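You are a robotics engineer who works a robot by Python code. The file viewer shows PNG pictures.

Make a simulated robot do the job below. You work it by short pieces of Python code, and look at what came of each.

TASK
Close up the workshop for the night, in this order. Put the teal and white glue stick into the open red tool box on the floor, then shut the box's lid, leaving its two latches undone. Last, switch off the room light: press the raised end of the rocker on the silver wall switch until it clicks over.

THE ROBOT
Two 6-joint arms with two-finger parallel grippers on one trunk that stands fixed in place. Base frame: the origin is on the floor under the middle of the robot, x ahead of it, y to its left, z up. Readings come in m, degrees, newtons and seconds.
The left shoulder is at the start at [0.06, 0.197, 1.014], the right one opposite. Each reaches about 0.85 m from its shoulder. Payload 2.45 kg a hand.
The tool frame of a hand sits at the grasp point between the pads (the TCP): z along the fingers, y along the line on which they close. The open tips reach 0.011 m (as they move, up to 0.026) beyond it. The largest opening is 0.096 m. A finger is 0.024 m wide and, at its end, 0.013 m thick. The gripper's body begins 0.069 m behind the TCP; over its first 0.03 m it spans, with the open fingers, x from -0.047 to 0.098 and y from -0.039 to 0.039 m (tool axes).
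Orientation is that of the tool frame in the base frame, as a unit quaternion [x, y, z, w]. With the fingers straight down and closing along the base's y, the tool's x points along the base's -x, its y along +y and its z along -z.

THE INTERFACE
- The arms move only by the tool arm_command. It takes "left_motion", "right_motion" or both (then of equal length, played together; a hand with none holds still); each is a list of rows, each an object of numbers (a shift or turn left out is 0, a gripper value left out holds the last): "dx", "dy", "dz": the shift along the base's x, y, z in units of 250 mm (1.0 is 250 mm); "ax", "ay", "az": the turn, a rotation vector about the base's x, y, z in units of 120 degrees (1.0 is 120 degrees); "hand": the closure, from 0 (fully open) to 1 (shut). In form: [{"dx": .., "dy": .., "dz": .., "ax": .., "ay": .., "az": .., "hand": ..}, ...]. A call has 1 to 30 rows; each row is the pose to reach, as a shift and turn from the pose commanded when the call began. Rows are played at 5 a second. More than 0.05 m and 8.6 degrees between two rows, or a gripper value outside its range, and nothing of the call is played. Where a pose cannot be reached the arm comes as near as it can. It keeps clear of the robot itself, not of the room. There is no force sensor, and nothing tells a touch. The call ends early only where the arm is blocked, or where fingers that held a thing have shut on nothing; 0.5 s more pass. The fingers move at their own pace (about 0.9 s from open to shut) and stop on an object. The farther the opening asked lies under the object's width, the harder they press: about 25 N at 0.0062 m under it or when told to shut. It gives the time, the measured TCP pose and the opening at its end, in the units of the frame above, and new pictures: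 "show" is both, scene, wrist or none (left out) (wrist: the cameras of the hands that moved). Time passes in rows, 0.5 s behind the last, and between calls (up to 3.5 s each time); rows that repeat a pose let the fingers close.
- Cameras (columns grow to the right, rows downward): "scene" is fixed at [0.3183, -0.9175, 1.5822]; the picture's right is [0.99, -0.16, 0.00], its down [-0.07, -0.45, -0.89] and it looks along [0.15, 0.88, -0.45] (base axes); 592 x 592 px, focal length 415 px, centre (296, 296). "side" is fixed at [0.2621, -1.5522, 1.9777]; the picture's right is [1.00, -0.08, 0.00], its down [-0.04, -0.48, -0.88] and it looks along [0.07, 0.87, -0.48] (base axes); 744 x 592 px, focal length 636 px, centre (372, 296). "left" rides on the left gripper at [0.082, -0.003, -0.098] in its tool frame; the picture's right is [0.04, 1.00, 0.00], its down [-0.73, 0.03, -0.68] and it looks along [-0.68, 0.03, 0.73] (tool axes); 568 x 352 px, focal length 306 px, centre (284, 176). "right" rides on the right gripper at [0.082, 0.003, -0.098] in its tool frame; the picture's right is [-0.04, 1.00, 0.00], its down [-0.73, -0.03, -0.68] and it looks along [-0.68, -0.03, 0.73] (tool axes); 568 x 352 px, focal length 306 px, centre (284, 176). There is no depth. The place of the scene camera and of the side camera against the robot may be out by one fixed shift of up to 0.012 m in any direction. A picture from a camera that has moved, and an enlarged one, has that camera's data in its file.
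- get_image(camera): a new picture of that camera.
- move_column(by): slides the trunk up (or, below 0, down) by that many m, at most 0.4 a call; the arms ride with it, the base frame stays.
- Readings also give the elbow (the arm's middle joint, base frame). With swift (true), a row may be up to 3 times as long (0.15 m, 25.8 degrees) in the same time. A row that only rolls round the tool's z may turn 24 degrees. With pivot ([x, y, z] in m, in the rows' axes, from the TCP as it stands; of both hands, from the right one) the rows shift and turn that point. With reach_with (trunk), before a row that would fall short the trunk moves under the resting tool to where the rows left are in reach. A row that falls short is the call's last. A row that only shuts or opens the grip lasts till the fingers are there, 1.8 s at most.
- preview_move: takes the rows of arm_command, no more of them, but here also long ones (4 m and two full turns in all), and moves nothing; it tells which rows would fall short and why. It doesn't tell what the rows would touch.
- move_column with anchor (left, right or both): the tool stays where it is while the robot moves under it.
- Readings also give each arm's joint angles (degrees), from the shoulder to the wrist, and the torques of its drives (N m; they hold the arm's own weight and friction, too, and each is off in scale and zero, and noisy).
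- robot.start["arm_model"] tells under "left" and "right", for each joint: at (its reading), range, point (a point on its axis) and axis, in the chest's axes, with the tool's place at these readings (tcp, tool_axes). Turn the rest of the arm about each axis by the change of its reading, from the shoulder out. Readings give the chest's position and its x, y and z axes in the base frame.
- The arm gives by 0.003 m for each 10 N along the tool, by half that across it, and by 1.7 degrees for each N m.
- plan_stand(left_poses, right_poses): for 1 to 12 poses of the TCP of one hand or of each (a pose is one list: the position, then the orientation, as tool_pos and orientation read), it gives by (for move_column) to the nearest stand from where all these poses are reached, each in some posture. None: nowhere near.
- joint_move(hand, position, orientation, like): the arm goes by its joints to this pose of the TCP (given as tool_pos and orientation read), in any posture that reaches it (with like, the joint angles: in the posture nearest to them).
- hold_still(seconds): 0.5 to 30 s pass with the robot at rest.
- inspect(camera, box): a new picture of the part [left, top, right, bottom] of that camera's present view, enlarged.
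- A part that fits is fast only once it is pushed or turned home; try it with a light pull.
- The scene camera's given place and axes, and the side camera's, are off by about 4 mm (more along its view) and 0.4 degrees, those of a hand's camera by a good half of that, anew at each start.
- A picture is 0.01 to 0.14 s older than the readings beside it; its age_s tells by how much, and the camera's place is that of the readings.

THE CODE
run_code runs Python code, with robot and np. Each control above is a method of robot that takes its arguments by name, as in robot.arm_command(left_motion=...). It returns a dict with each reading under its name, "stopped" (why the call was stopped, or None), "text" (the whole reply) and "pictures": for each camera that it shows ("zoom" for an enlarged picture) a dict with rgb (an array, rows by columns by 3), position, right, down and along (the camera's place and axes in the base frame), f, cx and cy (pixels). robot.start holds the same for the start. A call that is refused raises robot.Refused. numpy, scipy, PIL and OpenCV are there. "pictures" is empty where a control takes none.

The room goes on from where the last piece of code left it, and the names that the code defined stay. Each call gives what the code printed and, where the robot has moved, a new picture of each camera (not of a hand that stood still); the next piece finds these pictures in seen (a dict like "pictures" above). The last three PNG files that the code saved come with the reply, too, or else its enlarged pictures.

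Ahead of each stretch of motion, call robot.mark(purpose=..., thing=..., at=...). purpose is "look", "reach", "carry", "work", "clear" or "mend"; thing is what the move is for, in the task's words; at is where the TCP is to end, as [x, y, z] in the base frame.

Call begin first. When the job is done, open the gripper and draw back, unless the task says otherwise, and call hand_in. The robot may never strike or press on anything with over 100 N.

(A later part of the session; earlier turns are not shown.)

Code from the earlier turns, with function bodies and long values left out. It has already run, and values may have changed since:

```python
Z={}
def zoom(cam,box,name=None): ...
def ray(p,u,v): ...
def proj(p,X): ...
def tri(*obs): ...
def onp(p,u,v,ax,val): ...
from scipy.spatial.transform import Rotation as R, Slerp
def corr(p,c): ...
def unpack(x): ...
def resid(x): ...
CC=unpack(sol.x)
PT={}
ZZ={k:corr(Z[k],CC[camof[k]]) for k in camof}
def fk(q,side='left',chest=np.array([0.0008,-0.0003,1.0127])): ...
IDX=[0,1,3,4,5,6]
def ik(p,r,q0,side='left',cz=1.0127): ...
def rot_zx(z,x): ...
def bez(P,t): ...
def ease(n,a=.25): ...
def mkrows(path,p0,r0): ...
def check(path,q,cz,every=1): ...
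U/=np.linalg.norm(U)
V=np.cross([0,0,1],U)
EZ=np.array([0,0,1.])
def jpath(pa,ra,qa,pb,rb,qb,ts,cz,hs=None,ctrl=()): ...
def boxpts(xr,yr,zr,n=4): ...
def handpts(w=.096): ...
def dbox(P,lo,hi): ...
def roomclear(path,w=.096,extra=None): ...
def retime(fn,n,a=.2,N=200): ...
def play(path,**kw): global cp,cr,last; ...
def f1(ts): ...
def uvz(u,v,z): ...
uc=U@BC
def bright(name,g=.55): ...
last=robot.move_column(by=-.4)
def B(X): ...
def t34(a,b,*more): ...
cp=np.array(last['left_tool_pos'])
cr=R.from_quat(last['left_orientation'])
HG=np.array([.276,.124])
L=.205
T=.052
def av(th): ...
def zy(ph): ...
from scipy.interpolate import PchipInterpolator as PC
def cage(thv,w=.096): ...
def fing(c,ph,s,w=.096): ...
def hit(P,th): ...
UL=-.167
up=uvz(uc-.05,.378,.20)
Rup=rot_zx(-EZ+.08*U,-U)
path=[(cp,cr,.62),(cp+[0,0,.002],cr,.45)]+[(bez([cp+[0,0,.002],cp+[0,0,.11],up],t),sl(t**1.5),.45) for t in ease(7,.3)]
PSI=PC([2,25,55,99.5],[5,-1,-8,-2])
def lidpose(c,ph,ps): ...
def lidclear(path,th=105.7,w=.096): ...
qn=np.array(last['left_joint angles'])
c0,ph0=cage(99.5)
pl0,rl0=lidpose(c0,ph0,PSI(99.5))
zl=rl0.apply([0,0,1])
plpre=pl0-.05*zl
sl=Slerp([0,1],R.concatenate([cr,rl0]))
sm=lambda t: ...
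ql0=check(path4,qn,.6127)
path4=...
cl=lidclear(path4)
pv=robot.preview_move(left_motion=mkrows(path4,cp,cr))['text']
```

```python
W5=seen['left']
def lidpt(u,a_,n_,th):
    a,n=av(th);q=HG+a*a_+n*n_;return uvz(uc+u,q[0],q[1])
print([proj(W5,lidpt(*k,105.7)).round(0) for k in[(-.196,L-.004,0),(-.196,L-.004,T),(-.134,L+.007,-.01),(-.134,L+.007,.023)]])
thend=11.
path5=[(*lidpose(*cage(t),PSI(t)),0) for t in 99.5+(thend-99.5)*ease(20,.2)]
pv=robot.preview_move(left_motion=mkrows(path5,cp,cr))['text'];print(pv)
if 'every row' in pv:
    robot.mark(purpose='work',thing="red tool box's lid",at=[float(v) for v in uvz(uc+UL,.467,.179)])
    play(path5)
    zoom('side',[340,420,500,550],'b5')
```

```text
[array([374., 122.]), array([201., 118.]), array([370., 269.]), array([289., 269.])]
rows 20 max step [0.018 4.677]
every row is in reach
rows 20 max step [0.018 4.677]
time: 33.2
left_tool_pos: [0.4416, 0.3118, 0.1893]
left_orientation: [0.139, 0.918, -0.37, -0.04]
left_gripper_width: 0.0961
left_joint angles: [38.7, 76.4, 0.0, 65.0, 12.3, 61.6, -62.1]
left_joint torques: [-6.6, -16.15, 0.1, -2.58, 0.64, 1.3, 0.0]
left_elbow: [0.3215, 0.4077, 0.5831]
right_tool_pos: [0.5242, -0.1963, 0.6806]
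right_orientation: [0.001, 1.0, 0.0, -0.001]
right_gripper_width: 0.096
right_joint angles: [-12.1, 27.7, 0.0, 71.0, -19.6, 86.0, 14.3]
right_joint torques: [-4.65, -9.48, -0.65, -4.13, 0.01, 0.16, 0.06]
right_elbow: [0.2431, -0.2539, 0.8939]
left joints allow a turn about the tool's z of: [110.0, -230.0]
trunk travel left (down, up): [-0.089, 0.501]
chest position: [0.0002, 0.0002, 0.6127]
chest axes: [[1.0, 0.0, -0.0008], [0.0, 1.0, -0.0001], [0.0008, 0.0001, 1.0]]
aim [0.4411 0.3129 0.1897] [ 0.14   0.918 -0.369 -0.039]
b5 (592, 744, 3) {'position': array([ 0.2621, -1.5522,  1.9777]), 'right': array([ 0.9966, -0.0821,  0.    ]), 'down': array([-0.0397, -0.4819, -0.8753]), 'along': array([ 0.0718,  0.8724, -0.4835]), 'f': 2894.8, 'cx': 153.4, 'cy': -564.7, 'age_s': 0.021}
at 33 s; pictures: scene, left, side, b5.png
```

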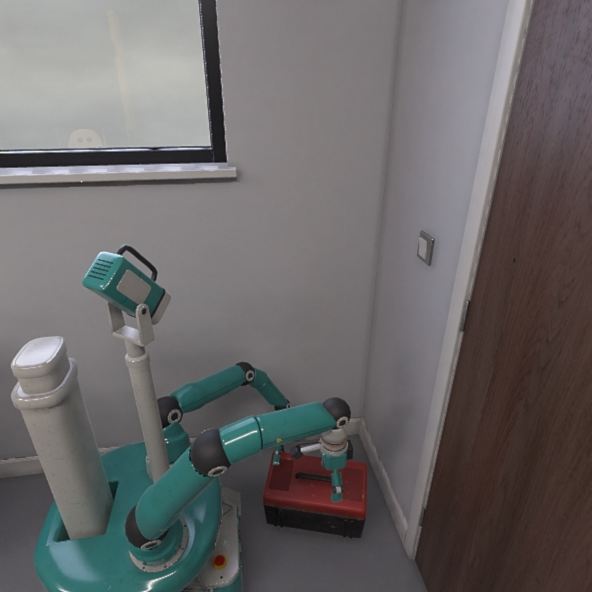

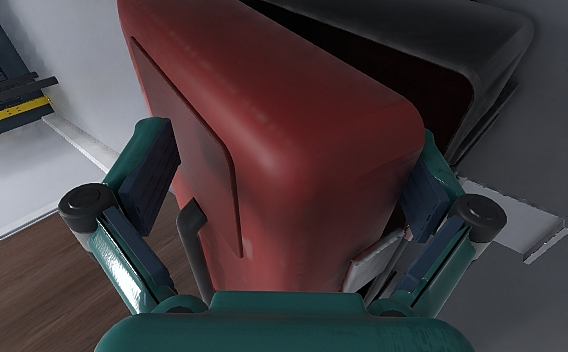

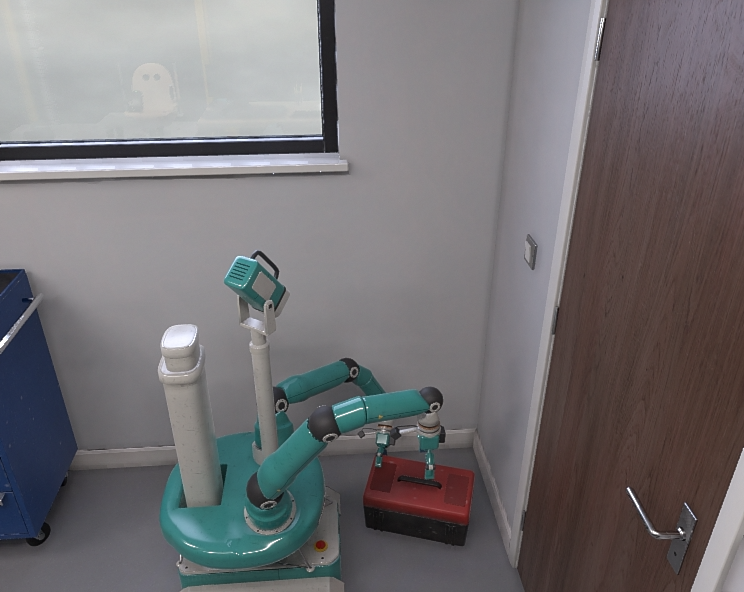

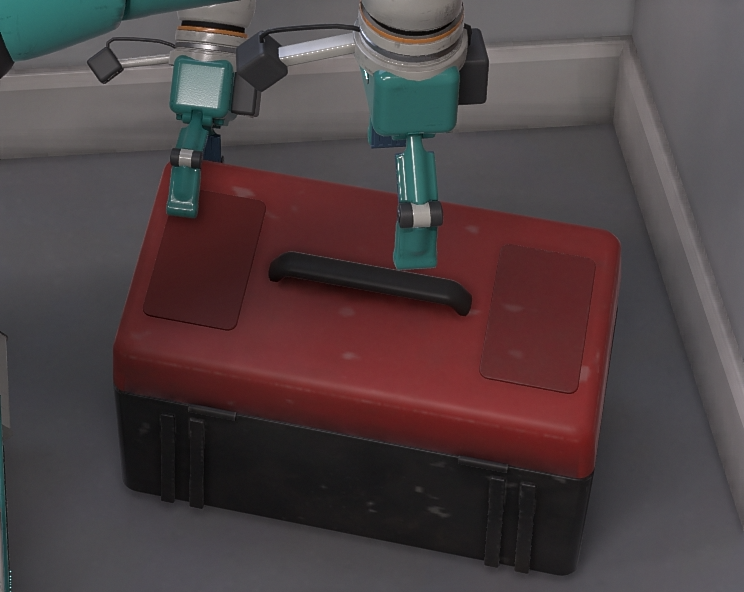

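```python
W6=seen['left']
print('rim model',[proj(W6,uvz(uc+u,v,.123)).round(0) for u,v in[(-.197,.479),(-.2,.40),(-.14,.483)]],proj(W6,lidpt(-.196,L-.004,0,11)).round(0))
c1,ph1=cage(thend);tip1=fing(c1,ph1,1)[0]
path6=[]
for t in ease(7,.25):
    tip=bez([tip1,[.472,.137],[.480,.132],[.496,.136]],t);ph=ph1+(46-ph1)*t;z,y=zy(ph)
    c=tip-.048*y-.011*z
    print(tip.round(4),round(dbox(fing(c,ph,1),[.278,0],[.484,.123]),4))
    path6.append((*lidpose(c,ph,PSI(thend)+2.5*t),0))
check(path6,last['left_joint angles'],.6127,3)
pv=robot.preview_move(left_motion=mkrows(path6,cp,cr))['text'];print(pv)
if 'every row' in pv:
    play(path6)
    zoom('side',[340,420,500,550],'b6')
```

```text
rim model [array([483.,  74.]), array([325.,  12.]), array([435., 180.])] [423. 107.]
[0.4649 0.1468] 0.0148
[0.469  0.1421] 0.0101
[0.4741 0.1379] 0.0058
[0.4799 0.1354] 0.006
[0.4867 0.1346] 0.0102
[0.4935 0.1354] 0.0154
[0.496 0.136] 0.0177
0 [0.442 0.314 0.188] [ 39.  77.  64.  12.  62. -63.] 0.0 el [0.32 0.41 0.58] wr [0.48 0.46 0.35]
3 [0.447 0.33  0.177] [ 41.  81.  56.  13.  67. -64.] 0.0 el [0.31 0.41 0.56] wr [0.48 0.48 0.33]
6 [0.452 0.345 0.178] [ 42.  83.  49.  13.  72. -64.] 0.0 el [0.31 0.41 0.54] wr [0.48 0.5  0.33]
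rows 7 max step [0.007 0.669]
every row is in reach
rows 7 max step [0.007 0.669]
time: 34.9
left_tool_pos: [0.4526, 0.3444, 0.1773]
left_orientation: [0.13, 0.911, -0.39, -0.025]
left_gripper_width: 0.0961
left_joint angles: [41.8, 82.7, 0.0, 49.9, 13.2, 71.6, -63.3]
left_joint torques: [-5.88, -16.46, 0.26, -3.16, 0.47, 0.99, 0.04]
left_elbow: [0.3114, 0.4119, 0.546]
right_tool_pos: [0.5241, -0.1963, 0.6805]
right_orientation: [0.001, 1.0, 0.0, -0.001]
right_gripper_width: 0.096
right_joint angles: [-12.1, 27.7, 0.0, 71.0, -19.6, 86.0, 14.3]
right_joint torques: [-4.65, -9.82, -0.62, -4.1, 0.02, 0.19, 0.04]
right_elbow: [0.2431, -0.2539, 0.8939]
left joints allow a turn about the tool's z of: [100.0, -230.0]
trunk travel left (down, up): [-0.089, 0.501]
chest position: [0.0001, 0.0001, 0.6128]
chest axes: [[1.0, 0.0, -0.0007], [0.0, 1.0, 0.0], [0.0007, 0.0, 1.0]]
aim [0.4519 0.3455 0.1782] [ 0.13   0.911 -0.392 -0.022]
b6 (592, 744, 3) {'position': array([ 0.2621, -1.5522,  1.9777]), 'right': array([ 0.9966, -0.0821,  0.    ]), 'down': array([-0.0397, -0.4819, -0.8753]), 'along': array([ 0.0718,  0.8724, -0.4835]), 'f': 2894.8, 'cx': 153.4, 'cy': -564.7, 'age_s': 0.044}
at 35 s; pictures: scene, left, side, b6.png
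```

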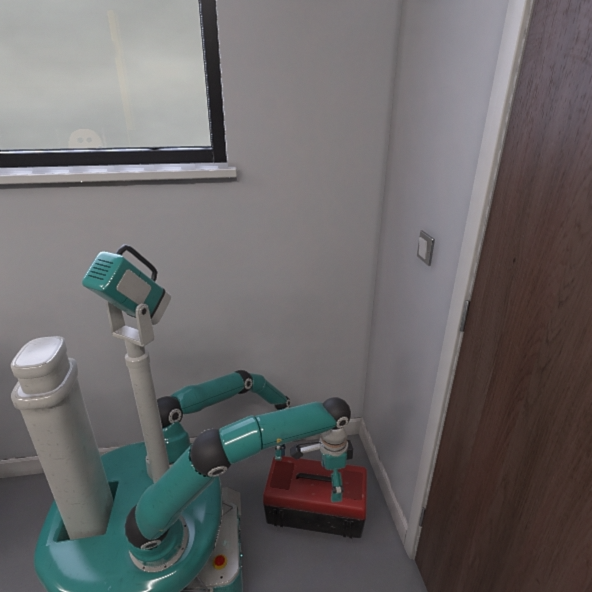

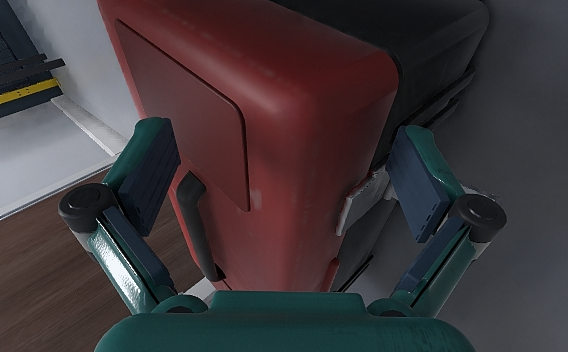

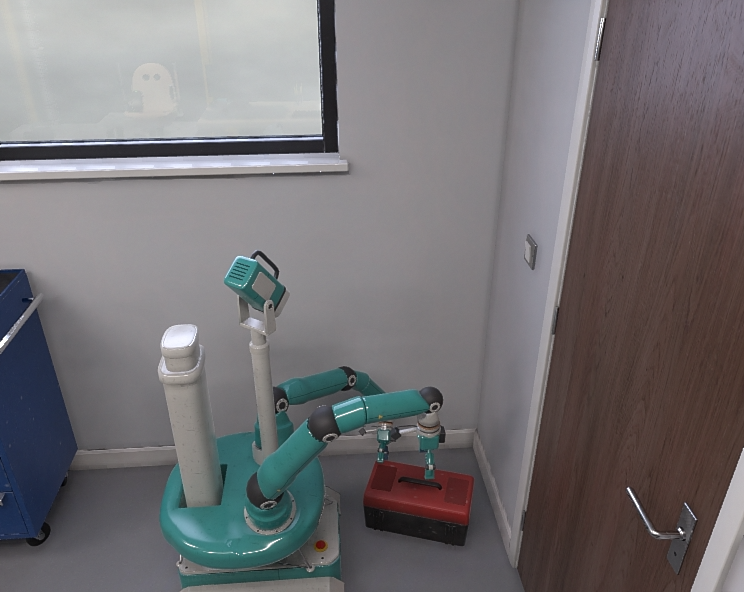

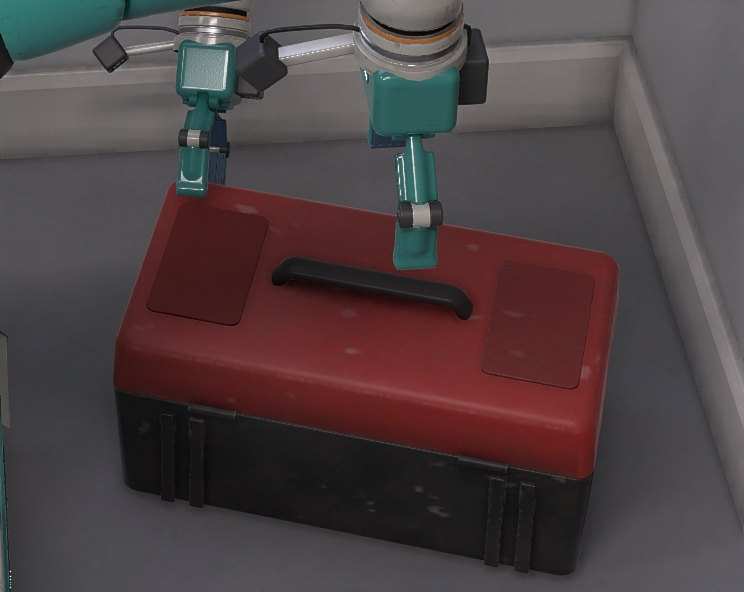

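```python
zoom('left',[250,0,568,260],'w7');bright('w7')
SW=(PT['sw_tn']+PT['sw_tf'])/2;print(SW,(PT['sw_bn']+PT['sw_bf'])/2)
qn=np.array(last['left_joint angles'])
for nm,xd in [('cam down',[0,0,-1]),('cam left',[0,1,0]),('cam right',[0,-1,0]),('cam up',[0,0,1])]:
    for el in (0,):
        zs_=np.array([np.cos(np.radians(el)),0,np.sin(np.radians(el))]);Rs=rot_zx(zs_,xd)
        q=np.array([0,50,0,60,0,-10,0.])
        for back in(.12,.08,.04,0,-.01):
            q,e,pts=ik(SW+[0,0,-.01]-zs_*(.026+back),Rs,q);print(nm,el,back,q[IDX].round(0),round(e,4))
```

```text
w7 (352, 568, 3) {'position': array([0.3877, 0.432 , 0.2445]), 'right': array([ 0.1787,  0.6729, -0.7178]), 'down': array([0.8147, 0.3078, 0.4915]), 'along': array([ 0.5516, -0.6726, -0.4932]), 'f': 414.9, 'cx': 183.5, 'cy': 238.3, 'age_s': 0.05}
[0.87891291 0.19819961 1.17011866] [0.88617054 0.19968336 1.11542311]
cam down 0 0.12 [ -6.  30.  95.  11. -35. -29.] 0.0
cam down 0 0.08 [ -6.  37.  83.  11. -30. -30.] 0.0
cam down 0 0.04 [ -5.  44.  69.  13. -24. -32.] 0.0
cam down 0 0 [ -5.  53.  52.  19. -15. -38.] 0.0
cam down 0 -0.01 [ -5.  56.  46.  23. -12. -42.] 0.0
cam left 0 0.12 [  -6.   30.   95.   11.  -35. -119.] 0.0
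cam left 0 0.08 [  -6.   37.   83.   11.  -30. -120.] 0.0
cam left 0 0.04 [  -5.   44.   69.   13.  -24. -122.] 0.0
cam left 0 0 [  -5.   53.   52.   19.  -15. -128.] 0.0
cam left 0 -0.01 [  -5.   56.   46.   23.  -12. -132.] 0.0
cam right 0 0.12 [ -6.  30.  95.  11. -35.  61.] 0.0
cam right 0 0.08 [ -6.  37.  83.  11. -30.  60.] 0.0
cam right 0 0.04 [ -5.  44.  69.  13. -24.  58.] 0.0
cam right 0 0 [ -5.  53.  52.  19. -15.  52.] 0.0
cam right 0 -0.01 [ -5.  56.  46.  23. -12.  48.] 0.0
cam up 0 0.12 [ -6.  30.  95.  11. -35. 151.] 0.0
cam up 0 0.08 [ -6.  37.  83.  11. -30. 150.] 0.0
cam up 0 0.04 [ -5.  44.  69.  13. -24. 148.] 0.0
cam up 0 0 [ -5.  53.  52.  19. -15. 142.] 0.0
cam up 0 -0.01 [ -5.  56.  46.  23. -12. 138.] 0.0
at 35 s; pictures: w7.png
```

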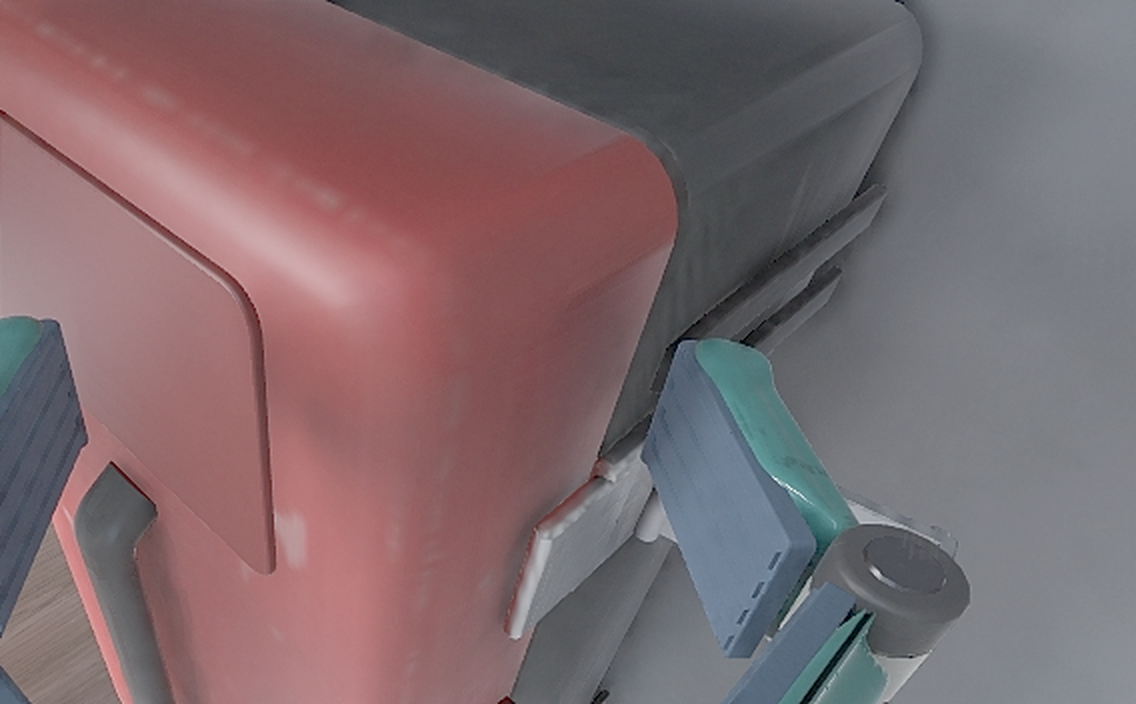

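```python
print(lidclear([(cp+[0,0,z],cr,0) for z in np.linspace(0,.1,11)],0))
robot.mark(purpose='clear',thing="red tool box's lid",at=[float(v) for v in cp+[0,0,.4]])
last=robot.move_column(by=.4);print(last['text'])
cp=np.array(last['left_tool_pos']);cr=R.from_quat(last['left_orientation']);qn=np.array(last['left_joint angles'])
Rs=rot_zx([1,0,0],[0,0,-1]);spre=np.array([SW[0]-.026-.06,.1985,1.161])
qs,e,_=ik(spre,Rs,[-6,40,0,76,12,-27,-31.]);print(qs,e)
path7=retime(lambda ts:jpath(cp,cr,qn,spre,Rs,qs,ts,1.0127,hs=lambda t:1.0 if t>.3 else 0,ctrl=[np.array([8,38,0,98,12,-5,-40.])]),22,.2)
check(path7,qn,1.0127,2);print(roomclear(path7))
print(robot.preview_move(left_motion=mkrows(path7,cp,cr))['text'])
```

```text
[0.014 0.014 0.014 0.014 0.014 0.017 0.024 0.031 0.038 0.046 0.055]
time: 40.3
left_tool_pos: [0.4532, 0.3448, 0.5776]
left_orientation: [0.13, 0.911, -0.39, -0.025]
left_gripper_width: 0.0961
left_joint angles: [41.8, 82.5, 0.0, 50.1, 13.2, 71.5, -63.3]
left_joint torques: [-6.14, -17.25, 0.25, -2.9, 0.56, 0.94, 0.0]
left_elbow: [0.3112, 0.4109, 0.945]
right_tool_pos: [0.5238, -0.1976, 1.0813]
right_orientation: [0.001, 1.0, 0.0, -0.001]
right_gripper_width: 0.096
right_joint angles: [-12.1, 27.6, 0.0, 70.9, -19.6, 86.1, 14.3]
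right_joint torques: [-4.98, -10.09, -0.67, -4.34, 0.09, 0.25, 0.02]
right_elbow: [0.2394, -0.2556, 1.2871]
trunk travel left (down, up): [-0.489, 0.101]
chest position: [0.0003, 0.0001, 1.012]
chest axes: [[1.0, 0.0, -0.0006], [0.0, 1.0, 0.0], [0.0006, 0.0, 1.0]]
[ -5.43602426  39.99765035   0.          76.52391972  12.05827764
 -27.00408067 -30.82579847] 5.834580056288465e-14
0 [0.457 0.345 0.579] [ 42.  83.  49.  13.  71. -63.] 0.0 el [0.31 0.41 0.94] wr [0.49 0.5  0.74]
2 [0.487 0.344 0.594] [ 38.  79.  54.  13.  64. -61.] 0.0 el [0.32 0.4  0.97] wr [0.51 0.48 0.77]
4 [0.545 0.338 0.631] [ 33.  71.  62.  13.  51. -57.] 0.0 el [0.34 0.39 1.02] wr [0.53 0.45 0.82]
6 [0.603 0.327 0.684] [ 26.  64.  69.  13.  37. -53.] 0.0 el [0.34 0.37 1.08] wr [0.55 0.41 0.88]
8 [0.655 0.312 0.746] [ 20.  57.  75.  13.  24. -49.] 0.0 el [0.34 0.35 1.12] wr [0.56 0.37 0.94]
10 [0.698 0.293 0.815] [ 15.  51.  80.  13.  12. -45.] 0.0 el [0.33 0.33 1.16] wr [0.57 0.33 0.99]
12 [0.732 0.272 0.889] [ 10.  47.  82.  17.   1. -46.] 0.0 el [0.32 0.31 1.19] wr [0.57 0.3  1.03]
14 [0.758 0.25  0.967] [  5.  43.  83.  12.  -8. -37.] 0.0 el [0.31 0.29 1.21] wr [0.56 0.26 1.07]
16 [0.777 0.227 1.047] [  0.  41.  82.  12. -17. -35.] 0.0 el [0.31 0.28 1.23] wr [0.56 0.24 1.11]
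18 [0.788 0.209 1.119] [ -3.  40.  79.  12. -24. -32.] 0.0 el [0.3  0.26 1.24] wr [0.57 0.21 1.14]
20 [0.792 0.2   1.156] [ -5.  40.  77.  12. -27. -31.] 0.0 el [0.3  0.26 1.24] wr [0.57 0.2  1.16]
21 [0.793 0.198 1.161] [ -5.  40.  77.  12. -27. -31.] 0.0 el [0.3  0.26 1.24] wr [0.57 0.2  1.16]
[0.105 0.108 0.114 0.124 0.138 0.152 0.168 0.184 0.2   0.185 0.166 0.149
 0.135 0.123 0.113 0.105 0.099 0.094 0.092 0.09  0.089 0.089]
rows 22 max step [0.043 6.68 ]
every row is in reach
at 40 s; pictures: scene, right, left, side
```

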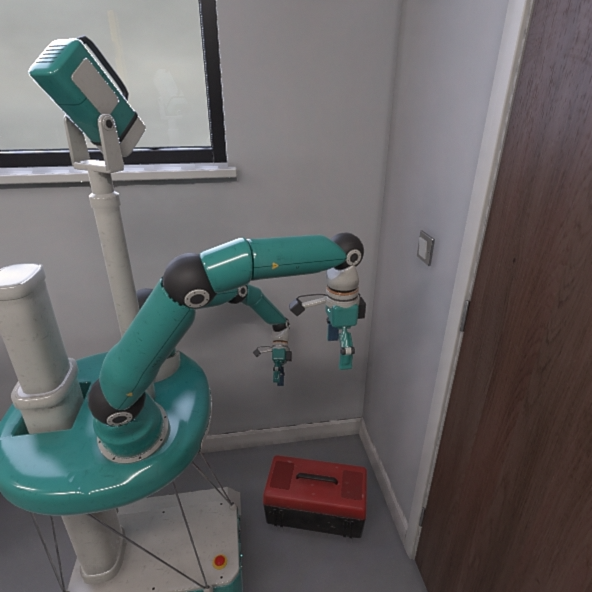

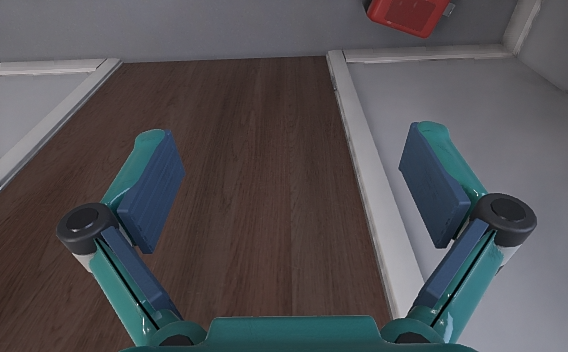

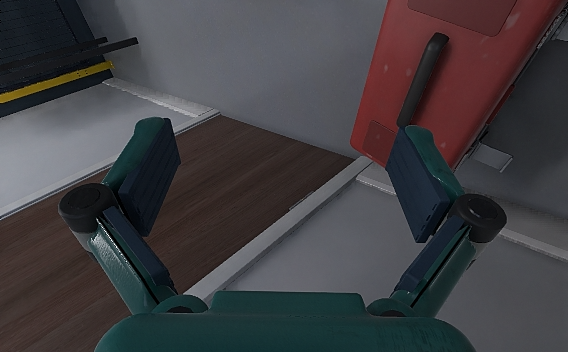

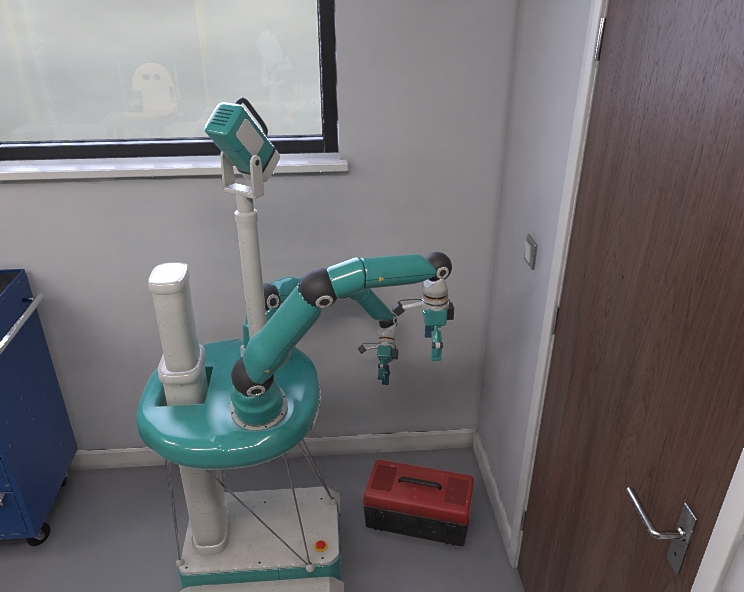

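```python
spre=np.array([SW[0]-.026-.052,.1985,1.161])
qs,e,_=ik(spre,Rs,qs)
path7=retime(lambda ts:jpath(cp,cr,qn,spre,Rs,qs,ts,1.0127,hs=lambda t:1.0 if t>.3 else 0,ctrl=[np.array([8,38,0,98,12,-5,-40.])]),22,.2)
pv=robot.preview_move(left_motion=mkrows(path7,cp,cr))['text'];print(pv)
if 'every row' in pv:
    robot.mark(purpose='reach',thing='raised end of the rocker on the silver wall switch',at=[.853,.1985,1.161])
    play(path7)
    zoom('scene',[376,208,456,288],'s3');zoom('side',[470,211,570,291],'s4');zoom('left',[180,0,400,136],'s5')
```

```text
rows 22 max step [0.043 6.689]
every row is in reach
rows 22 max step [0.043 6.689]
time: 45.1
left_tool_pos: [0.7991, 0.1972, 1.1614]
left_orientation: [0.001, 0.707, 0.0, 0.708]
left_gripper_width: 0.0001
left_joint angles: [-5.6, 41.1, 0.0, 74.0, 12.6, -25.7, -31.5]
left_joint torques: [-7.02, -16.49, 0.24, -7.0, -0.44, -1.36, 0.02]
left_elbow: [0.305, 0.2528, 1.236]
right_tool_pos: [0.5229, -0.1976, 1.0796]
right_orientation: [0.001, 1.0, 0.0, -0.001]
right_gripper_width: 0.096
right_joint angles: [-12.1, 27.6, 0.0, 70.8, -19.6, 86.2, 14.2]
right_joint torques: [-4.58, -9.88, -0.73, -4.13, 0.05, 0.2, 0.05]
right_elbow: [0.2394, -0.2556, 1.2871]
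left joints allow a turn about the tool's z of: [140.0, -200.0]
trunk travel left (down, up): [-0.489, 0.101]
chest position: [0.0005, 0.0, 1.012]
chest axes: [[1.0, 0.0, -0.0008], [0.0, 1.0, 0.0001], [0.0008, -0.0001, 1.0]]
aim [0.8009 0.1985 1.161 ] [-0.     0.707  0.     0.707]
s3 (592, 592, 3) {'position': array([ 0.3183, -0.9175,  1.5822]), 'right': array([ 0.9865, -0.1635,  0.    ]), 'down': array([-0.0741, -0.4469, -0.8915]), 'along': array([ 0.1458,  0.8795, -0.453 ]), 'f': 3071.0, 'cx': -592.0, 'cy': 651.2, 'age_s': 0.026}
s4 (592, 744, 3) {'position': array([ 0.2621, -1.5522,  1.9777]), 'right': array([ 0.9966, -0.0821,  0.    ]), 'down': array([-0.0397, -0.4819, -0.8753]), 'along': array([ 0.0718,  0.8724, -0.4835]), 'f': 4704.1, 'cx': -723.2, 'cy': 629.0, 'age_s': 0.029}
s5 (352, 568, 3) {'position': array([0.7035, 0.196 , 1.0783]), 'right': array([ 5.000e-04,  9.992e-01, -3.860e-02]), 'down': array([-0.6808,  0.0286,  0.732 ]), 'along': array([0.7326, 0.0259, 0.6802]), 'f': 791.2, 'cx': 268.5, 'cy': 454.4, 'age_s': 0.034}
at 45 s; pictures: scene, left, side, s3.png, s4.png, s5.png
```

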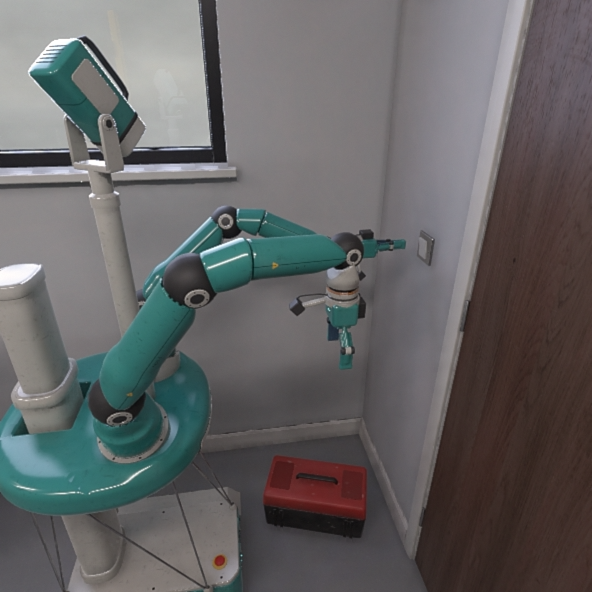

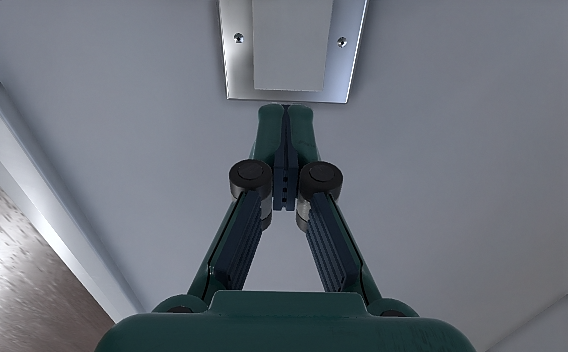

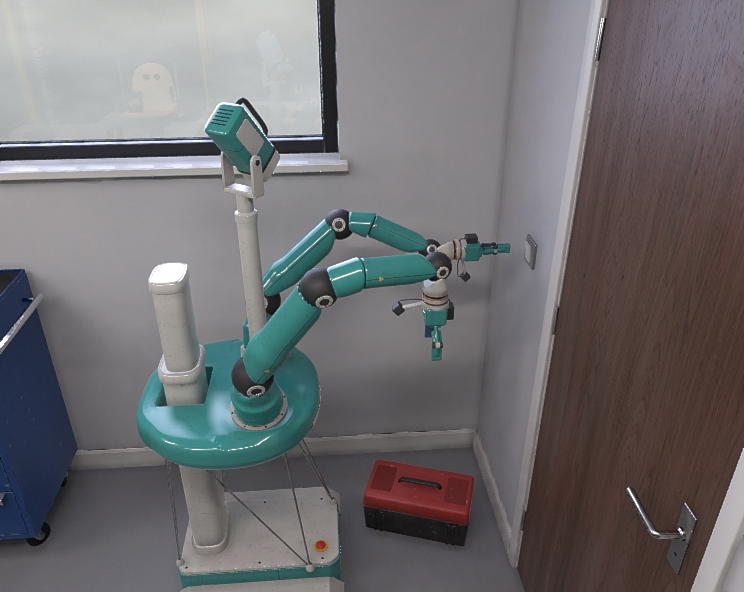

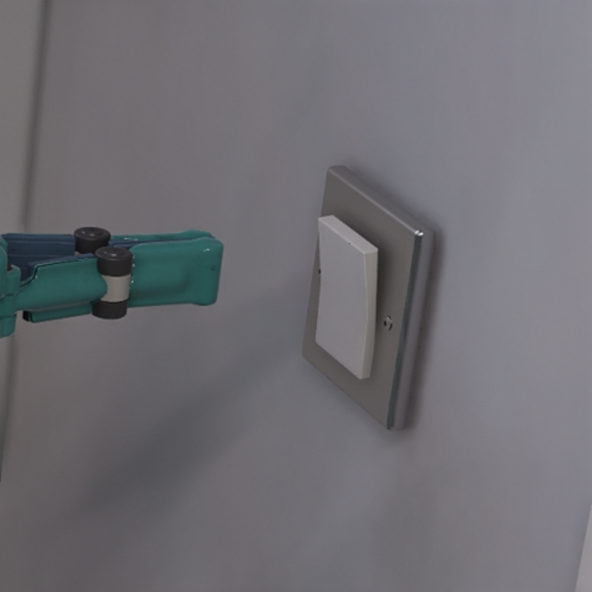

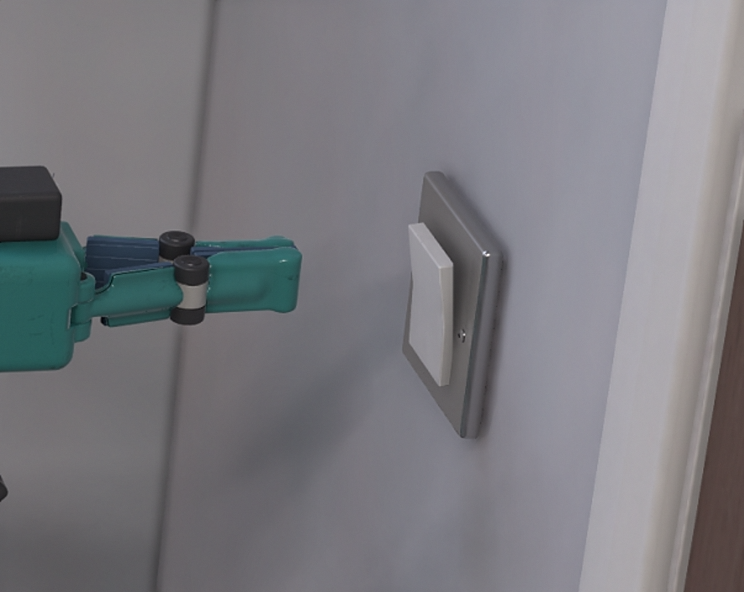

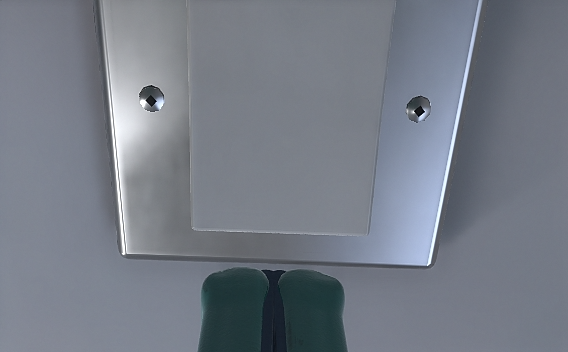

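```python
s3=corr(Z['s3'],CC['scene']);s4=corr(Z['s4'],CC['side']);s5=Z['s5']
print('top near',tri((ZZ['s1'],289,239),(ZZ['s2'],364,261),(s5,192,230)))
print('top far',tri((ZZ['s1'],227,193),(ZZ['s2'],322,202),(s5,368,235)))
print('screw',tri((ZZ['s1'],318,332),(ZZ['s2'],391,349),(s5,151,100)))
yn=tri((ZZ['s1'],289,239),(ZZ['s2'],364,261),(s5,192,230))[0][1]
for nm,a,b in[('top',(289,239),(364,261)),('top back',(306,234),(381,257)),('mid',(293,325),(369,340)),('bot',(284,406),(365,416))]:
    print(nm,onp(ZZ['s1'],*a,1,yn),onp(ZZ['s2'],*b,1,yn))
print('tip',onp(s3,216,238,1,.1972),onp(s4,296,247,1,.1972),onp(s5,273,270,2,1.1614-.011))
```

```text
top near (array([0.8805, 0.1805, 1.1687]), array([0.0005, 0.0008, 0.0008]))
top far (array([0.8802, 0.2235, 1.1688]), array([0.0004, 0.0003, 0.0001]))
screw (array([0.8896, 0.1714, 1.1421]), array([0.0005, 0.0005, 0.0005]))
top [0.8811 0.1805 1.1687] [0.8805 0.1805 1.1678]
top back [0.8863 0.1805 1.17  ] [0.8857 0.1805 1.169 ]
mid [0.8865 0.1805 1.141 ] [0.8853 0.1805 1.1407]
bot [0.8875 0.1805 1.1146] [0.8871 0.1805 1.1143]
tip [0.8248 0.1972 1.1726] [0.824  0.1972 1.1729] [0.8297 0.1995 1.1504]
at 45 s; pictures: none, as the robot has not moved
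```

```python
press=np.array([.8625,.2028,1.1645])
p0=cp.copy()
path8=[(bez([p0,[.83,.2028,1.1645],press],t),Rs,None) for t in [.1,.33,.58,.78,.89,.95,1.0]]
pv=robot.preview_move(left_motion=mkrows(path8,cp,cr))['text'];print(pv)
if 'every row' in pv:
    robot.mark(purpose='work',thing='raised end of the rocker on the silver wall switch',at=[float(v) for v in press])
    play(path8)
    zoom('scene',[376,208,456,288],'s6');zoom('side',[470,211,570,291],'s7')
```

```text
rows 7 max step [0.015 0.   ]
every row is in reach
rows 7 max step [0.015 0.   ]
time: 46.7
left_tool_pos: [0.8583, 0.2027, 1.1652]
left_orientation: [0.001, 0.708, 0.0, 0.706]
left_gripper_width: 0.0001
left_joint angles: [-4.7, 54.5, 0.0, 46.5, 23.1, -11.8, -42.8]
left_joint torques: [-8.57, -18.26, 0.21, -7.49, -0.25, -1.28, -0.03]
left_elbow: [0.3519, 0.2307, 1.175]
right_tool_pos: [0.5216, -0.198, 1.0832]
right_orientation: [0.001, 1.0, 0.0, 0.0]
right_gripper_width: 0.096
right_joint angles: [-12.1, 27.6, 0.0, 70.8, -19.6, 86.3, 14.2]
right_joint torques: [-4.67, -9.88, -0.67, -4.07, -0.01, 0.14, 0.08]
right_elbow: [0.2394, -0.2556, 1.2871]
left joints allow a turn about the tool's z of: [130.0, -210.0]
trunk travel left (down, up): [-0.489, 0.101]
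chest position: [-0.0002, 0.0006, 1.0106]
chest axes: [[1.0, 0.0, 0.0006], [0.0, 1.0, -0.0002], [-0.0006, 0.0002, 1.0]]
aim [0.8625 0.2028 1.1645] [0.    0.707 0.    0.707]
s6 (592, 592, 3) {'position': array([ 0.3183, -0.9175,  1.5822]), 'right': array([ 0.9865, -0.1635,  0.    ]), 'down': array([-0.0741, -0.4469, -0.8915]), 'along': array([ 0.1458,  0.8795, -0.453 ]), 'f': 3071.0, 'cx': -592.0, 'cy': 651.2, 'age_s': 0.031}
s7 (592, 744, 3) {'position': array([ 0.2621, -1.5522,  1.9777]), 'right': array([ 0.9966, -0.0821,  0.    ]), 'down': array([-0.0397, -0.4819, -0.8753]), 'along': array([ 0.0718,  0.8724, -0.4835]), 'f': 4704.1, 'cx': -723.2, 'cy': 629.0, 'age_s': 0.034}
at 47 s; pictures: scene, left, side, s6.png, s7.png
```

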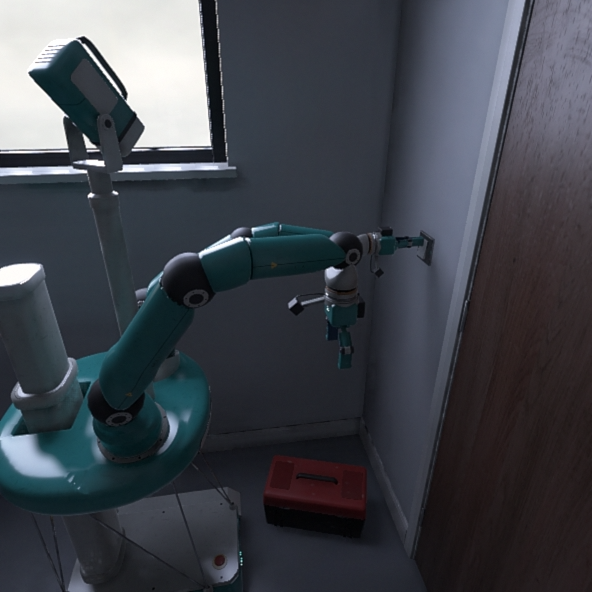

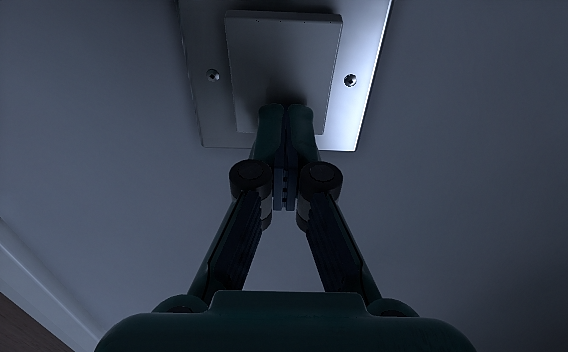

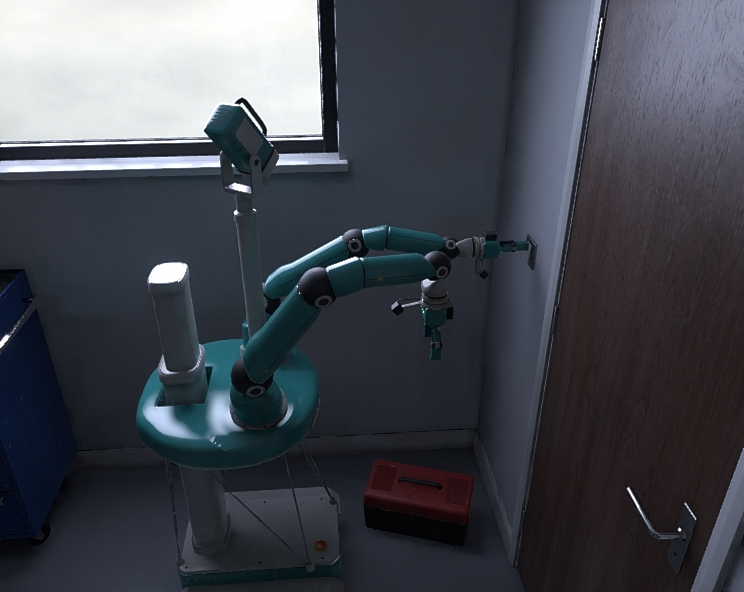

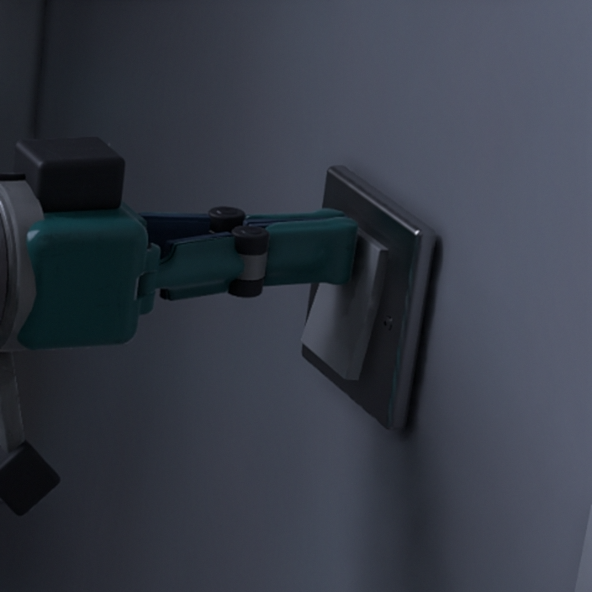

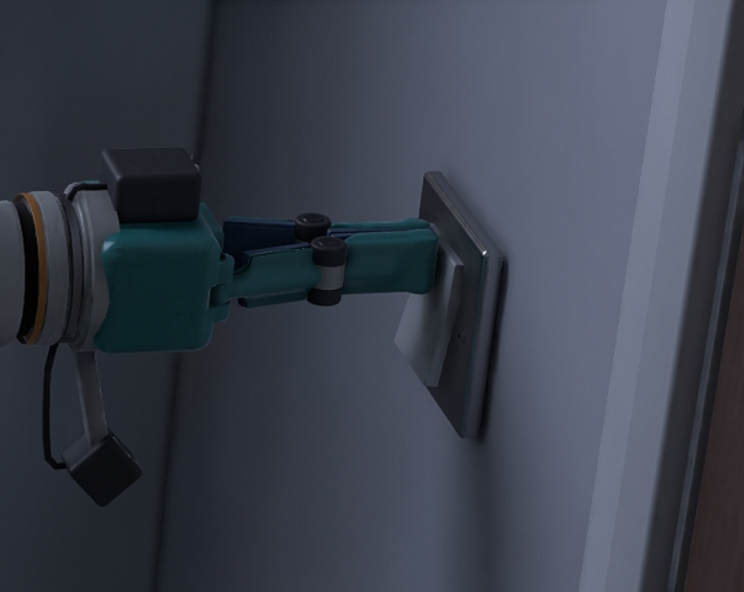

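```python
back=cp+[-.16,0,0];p0=cp.copy()
path9=[(p0+(back-p0)*t,Rs,(0 if t>.2 else None)) for t in ease(8,.3)]
robot.mark(purpose='clear',thing='silver wall switch',at=[float(v) for v in back])
play(path9)
zoom('scene',[396,218,456,278],'s8');bright('s8',.7);zoom('side',[340,440,500,570],'b8');bright('b8',.55);zoom('right',[330,0,480,90],'b9');bright('b9',.55)
```

```text
rows 8 max step [0.029 0.   ]
time: 48.7
left_tool_pos: [0.7026, 0.203, 1.1644]
left_orientation: [0.001, 0.705, 0.0, 0.709]
left_gripper_width: 0.096
left_joint angles: [-6.3, 25.0, 0.0, 101.9, 9.9, -37.7, -28.1]
left_joint torques: [-5.97, -12.78, 0.26, -6.38, -0.34, -1.18, -0.08]
left_elbow: [0.2351, 0.2786, 1.2902]
right_tool_pos: [0.5238, -0.1975, 1.0806]
right_orientation: [0.001, 1.0, 0.0, -0.001]
right_gripper_width: 0.096
right_joint angles: [-12.1, 27.6, 0.0, 70.9, -19.6, 86.2, 14.3]
right_joint torques: [-4.61, -10.16, -0.87, -4.02, 0.04, 0.11, 0.05]
right_elbow: [0.2463, -0.2553, 1.29]
left joints allow a turn about the tool's z of: [140.0, -200.0]
trunk travel left (down, up): [-0.489, 0.101]
chest position: [0.0006, -0.0004, 1.011]
chest axes: [[1.0, 0.0, -0.0007], [0.0, 1.0, 0.0], [0.0007, 0.0, 1.0]]
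aim [0.7025 0.2028 1.1645] [0.    0.707 0.    0.707]
s8 (592, 592, 3) {'position': array([ 0.3183, -0.9175,  1.5822]), 'right': array([ 0.9865, -0.1635,  0.    ]), 'down': array([-0.0741, -0.4469, -0.8915]), 'along': array([ 0.1458,  0.8795, -0.453 ]), 'f': 4094.7, 'cx': -986.7, 'cy': 769.6, 'age_s': 0.038}
b8 (592, 744, 3) {'position': array([ 0.2621, -1.5522,  1.9777]), 'right': array([ 0.9966, -0.0821,  0.    ]), 'down': array([-0.0397, -0.4819, -0.8753]), 'along': array([ 0.0718,  0.8724, -0.4835]), 'f': 2894.8, 'cx': 153.4, 'cy': -655.8, 'age_s': 0.041}
b9 (352, 568, 3) {'position': array([ 0.4428, -0.1947,  1.1775]), 'right': array([ 4.000e-02,  9.992e-01, -9.000e-04]), 'down': array([ 0.7353, -0.0288,  0.6772]), 'along': array([ 0.6765, -0.0278, -0.7359]), 'f': 1160.5, 'cx': -174.2, 'cy': 666.5, 'age_s': 0.019}
at 49 s; pictures: scene, left, side, s8.png, b8.png, b9.png
```

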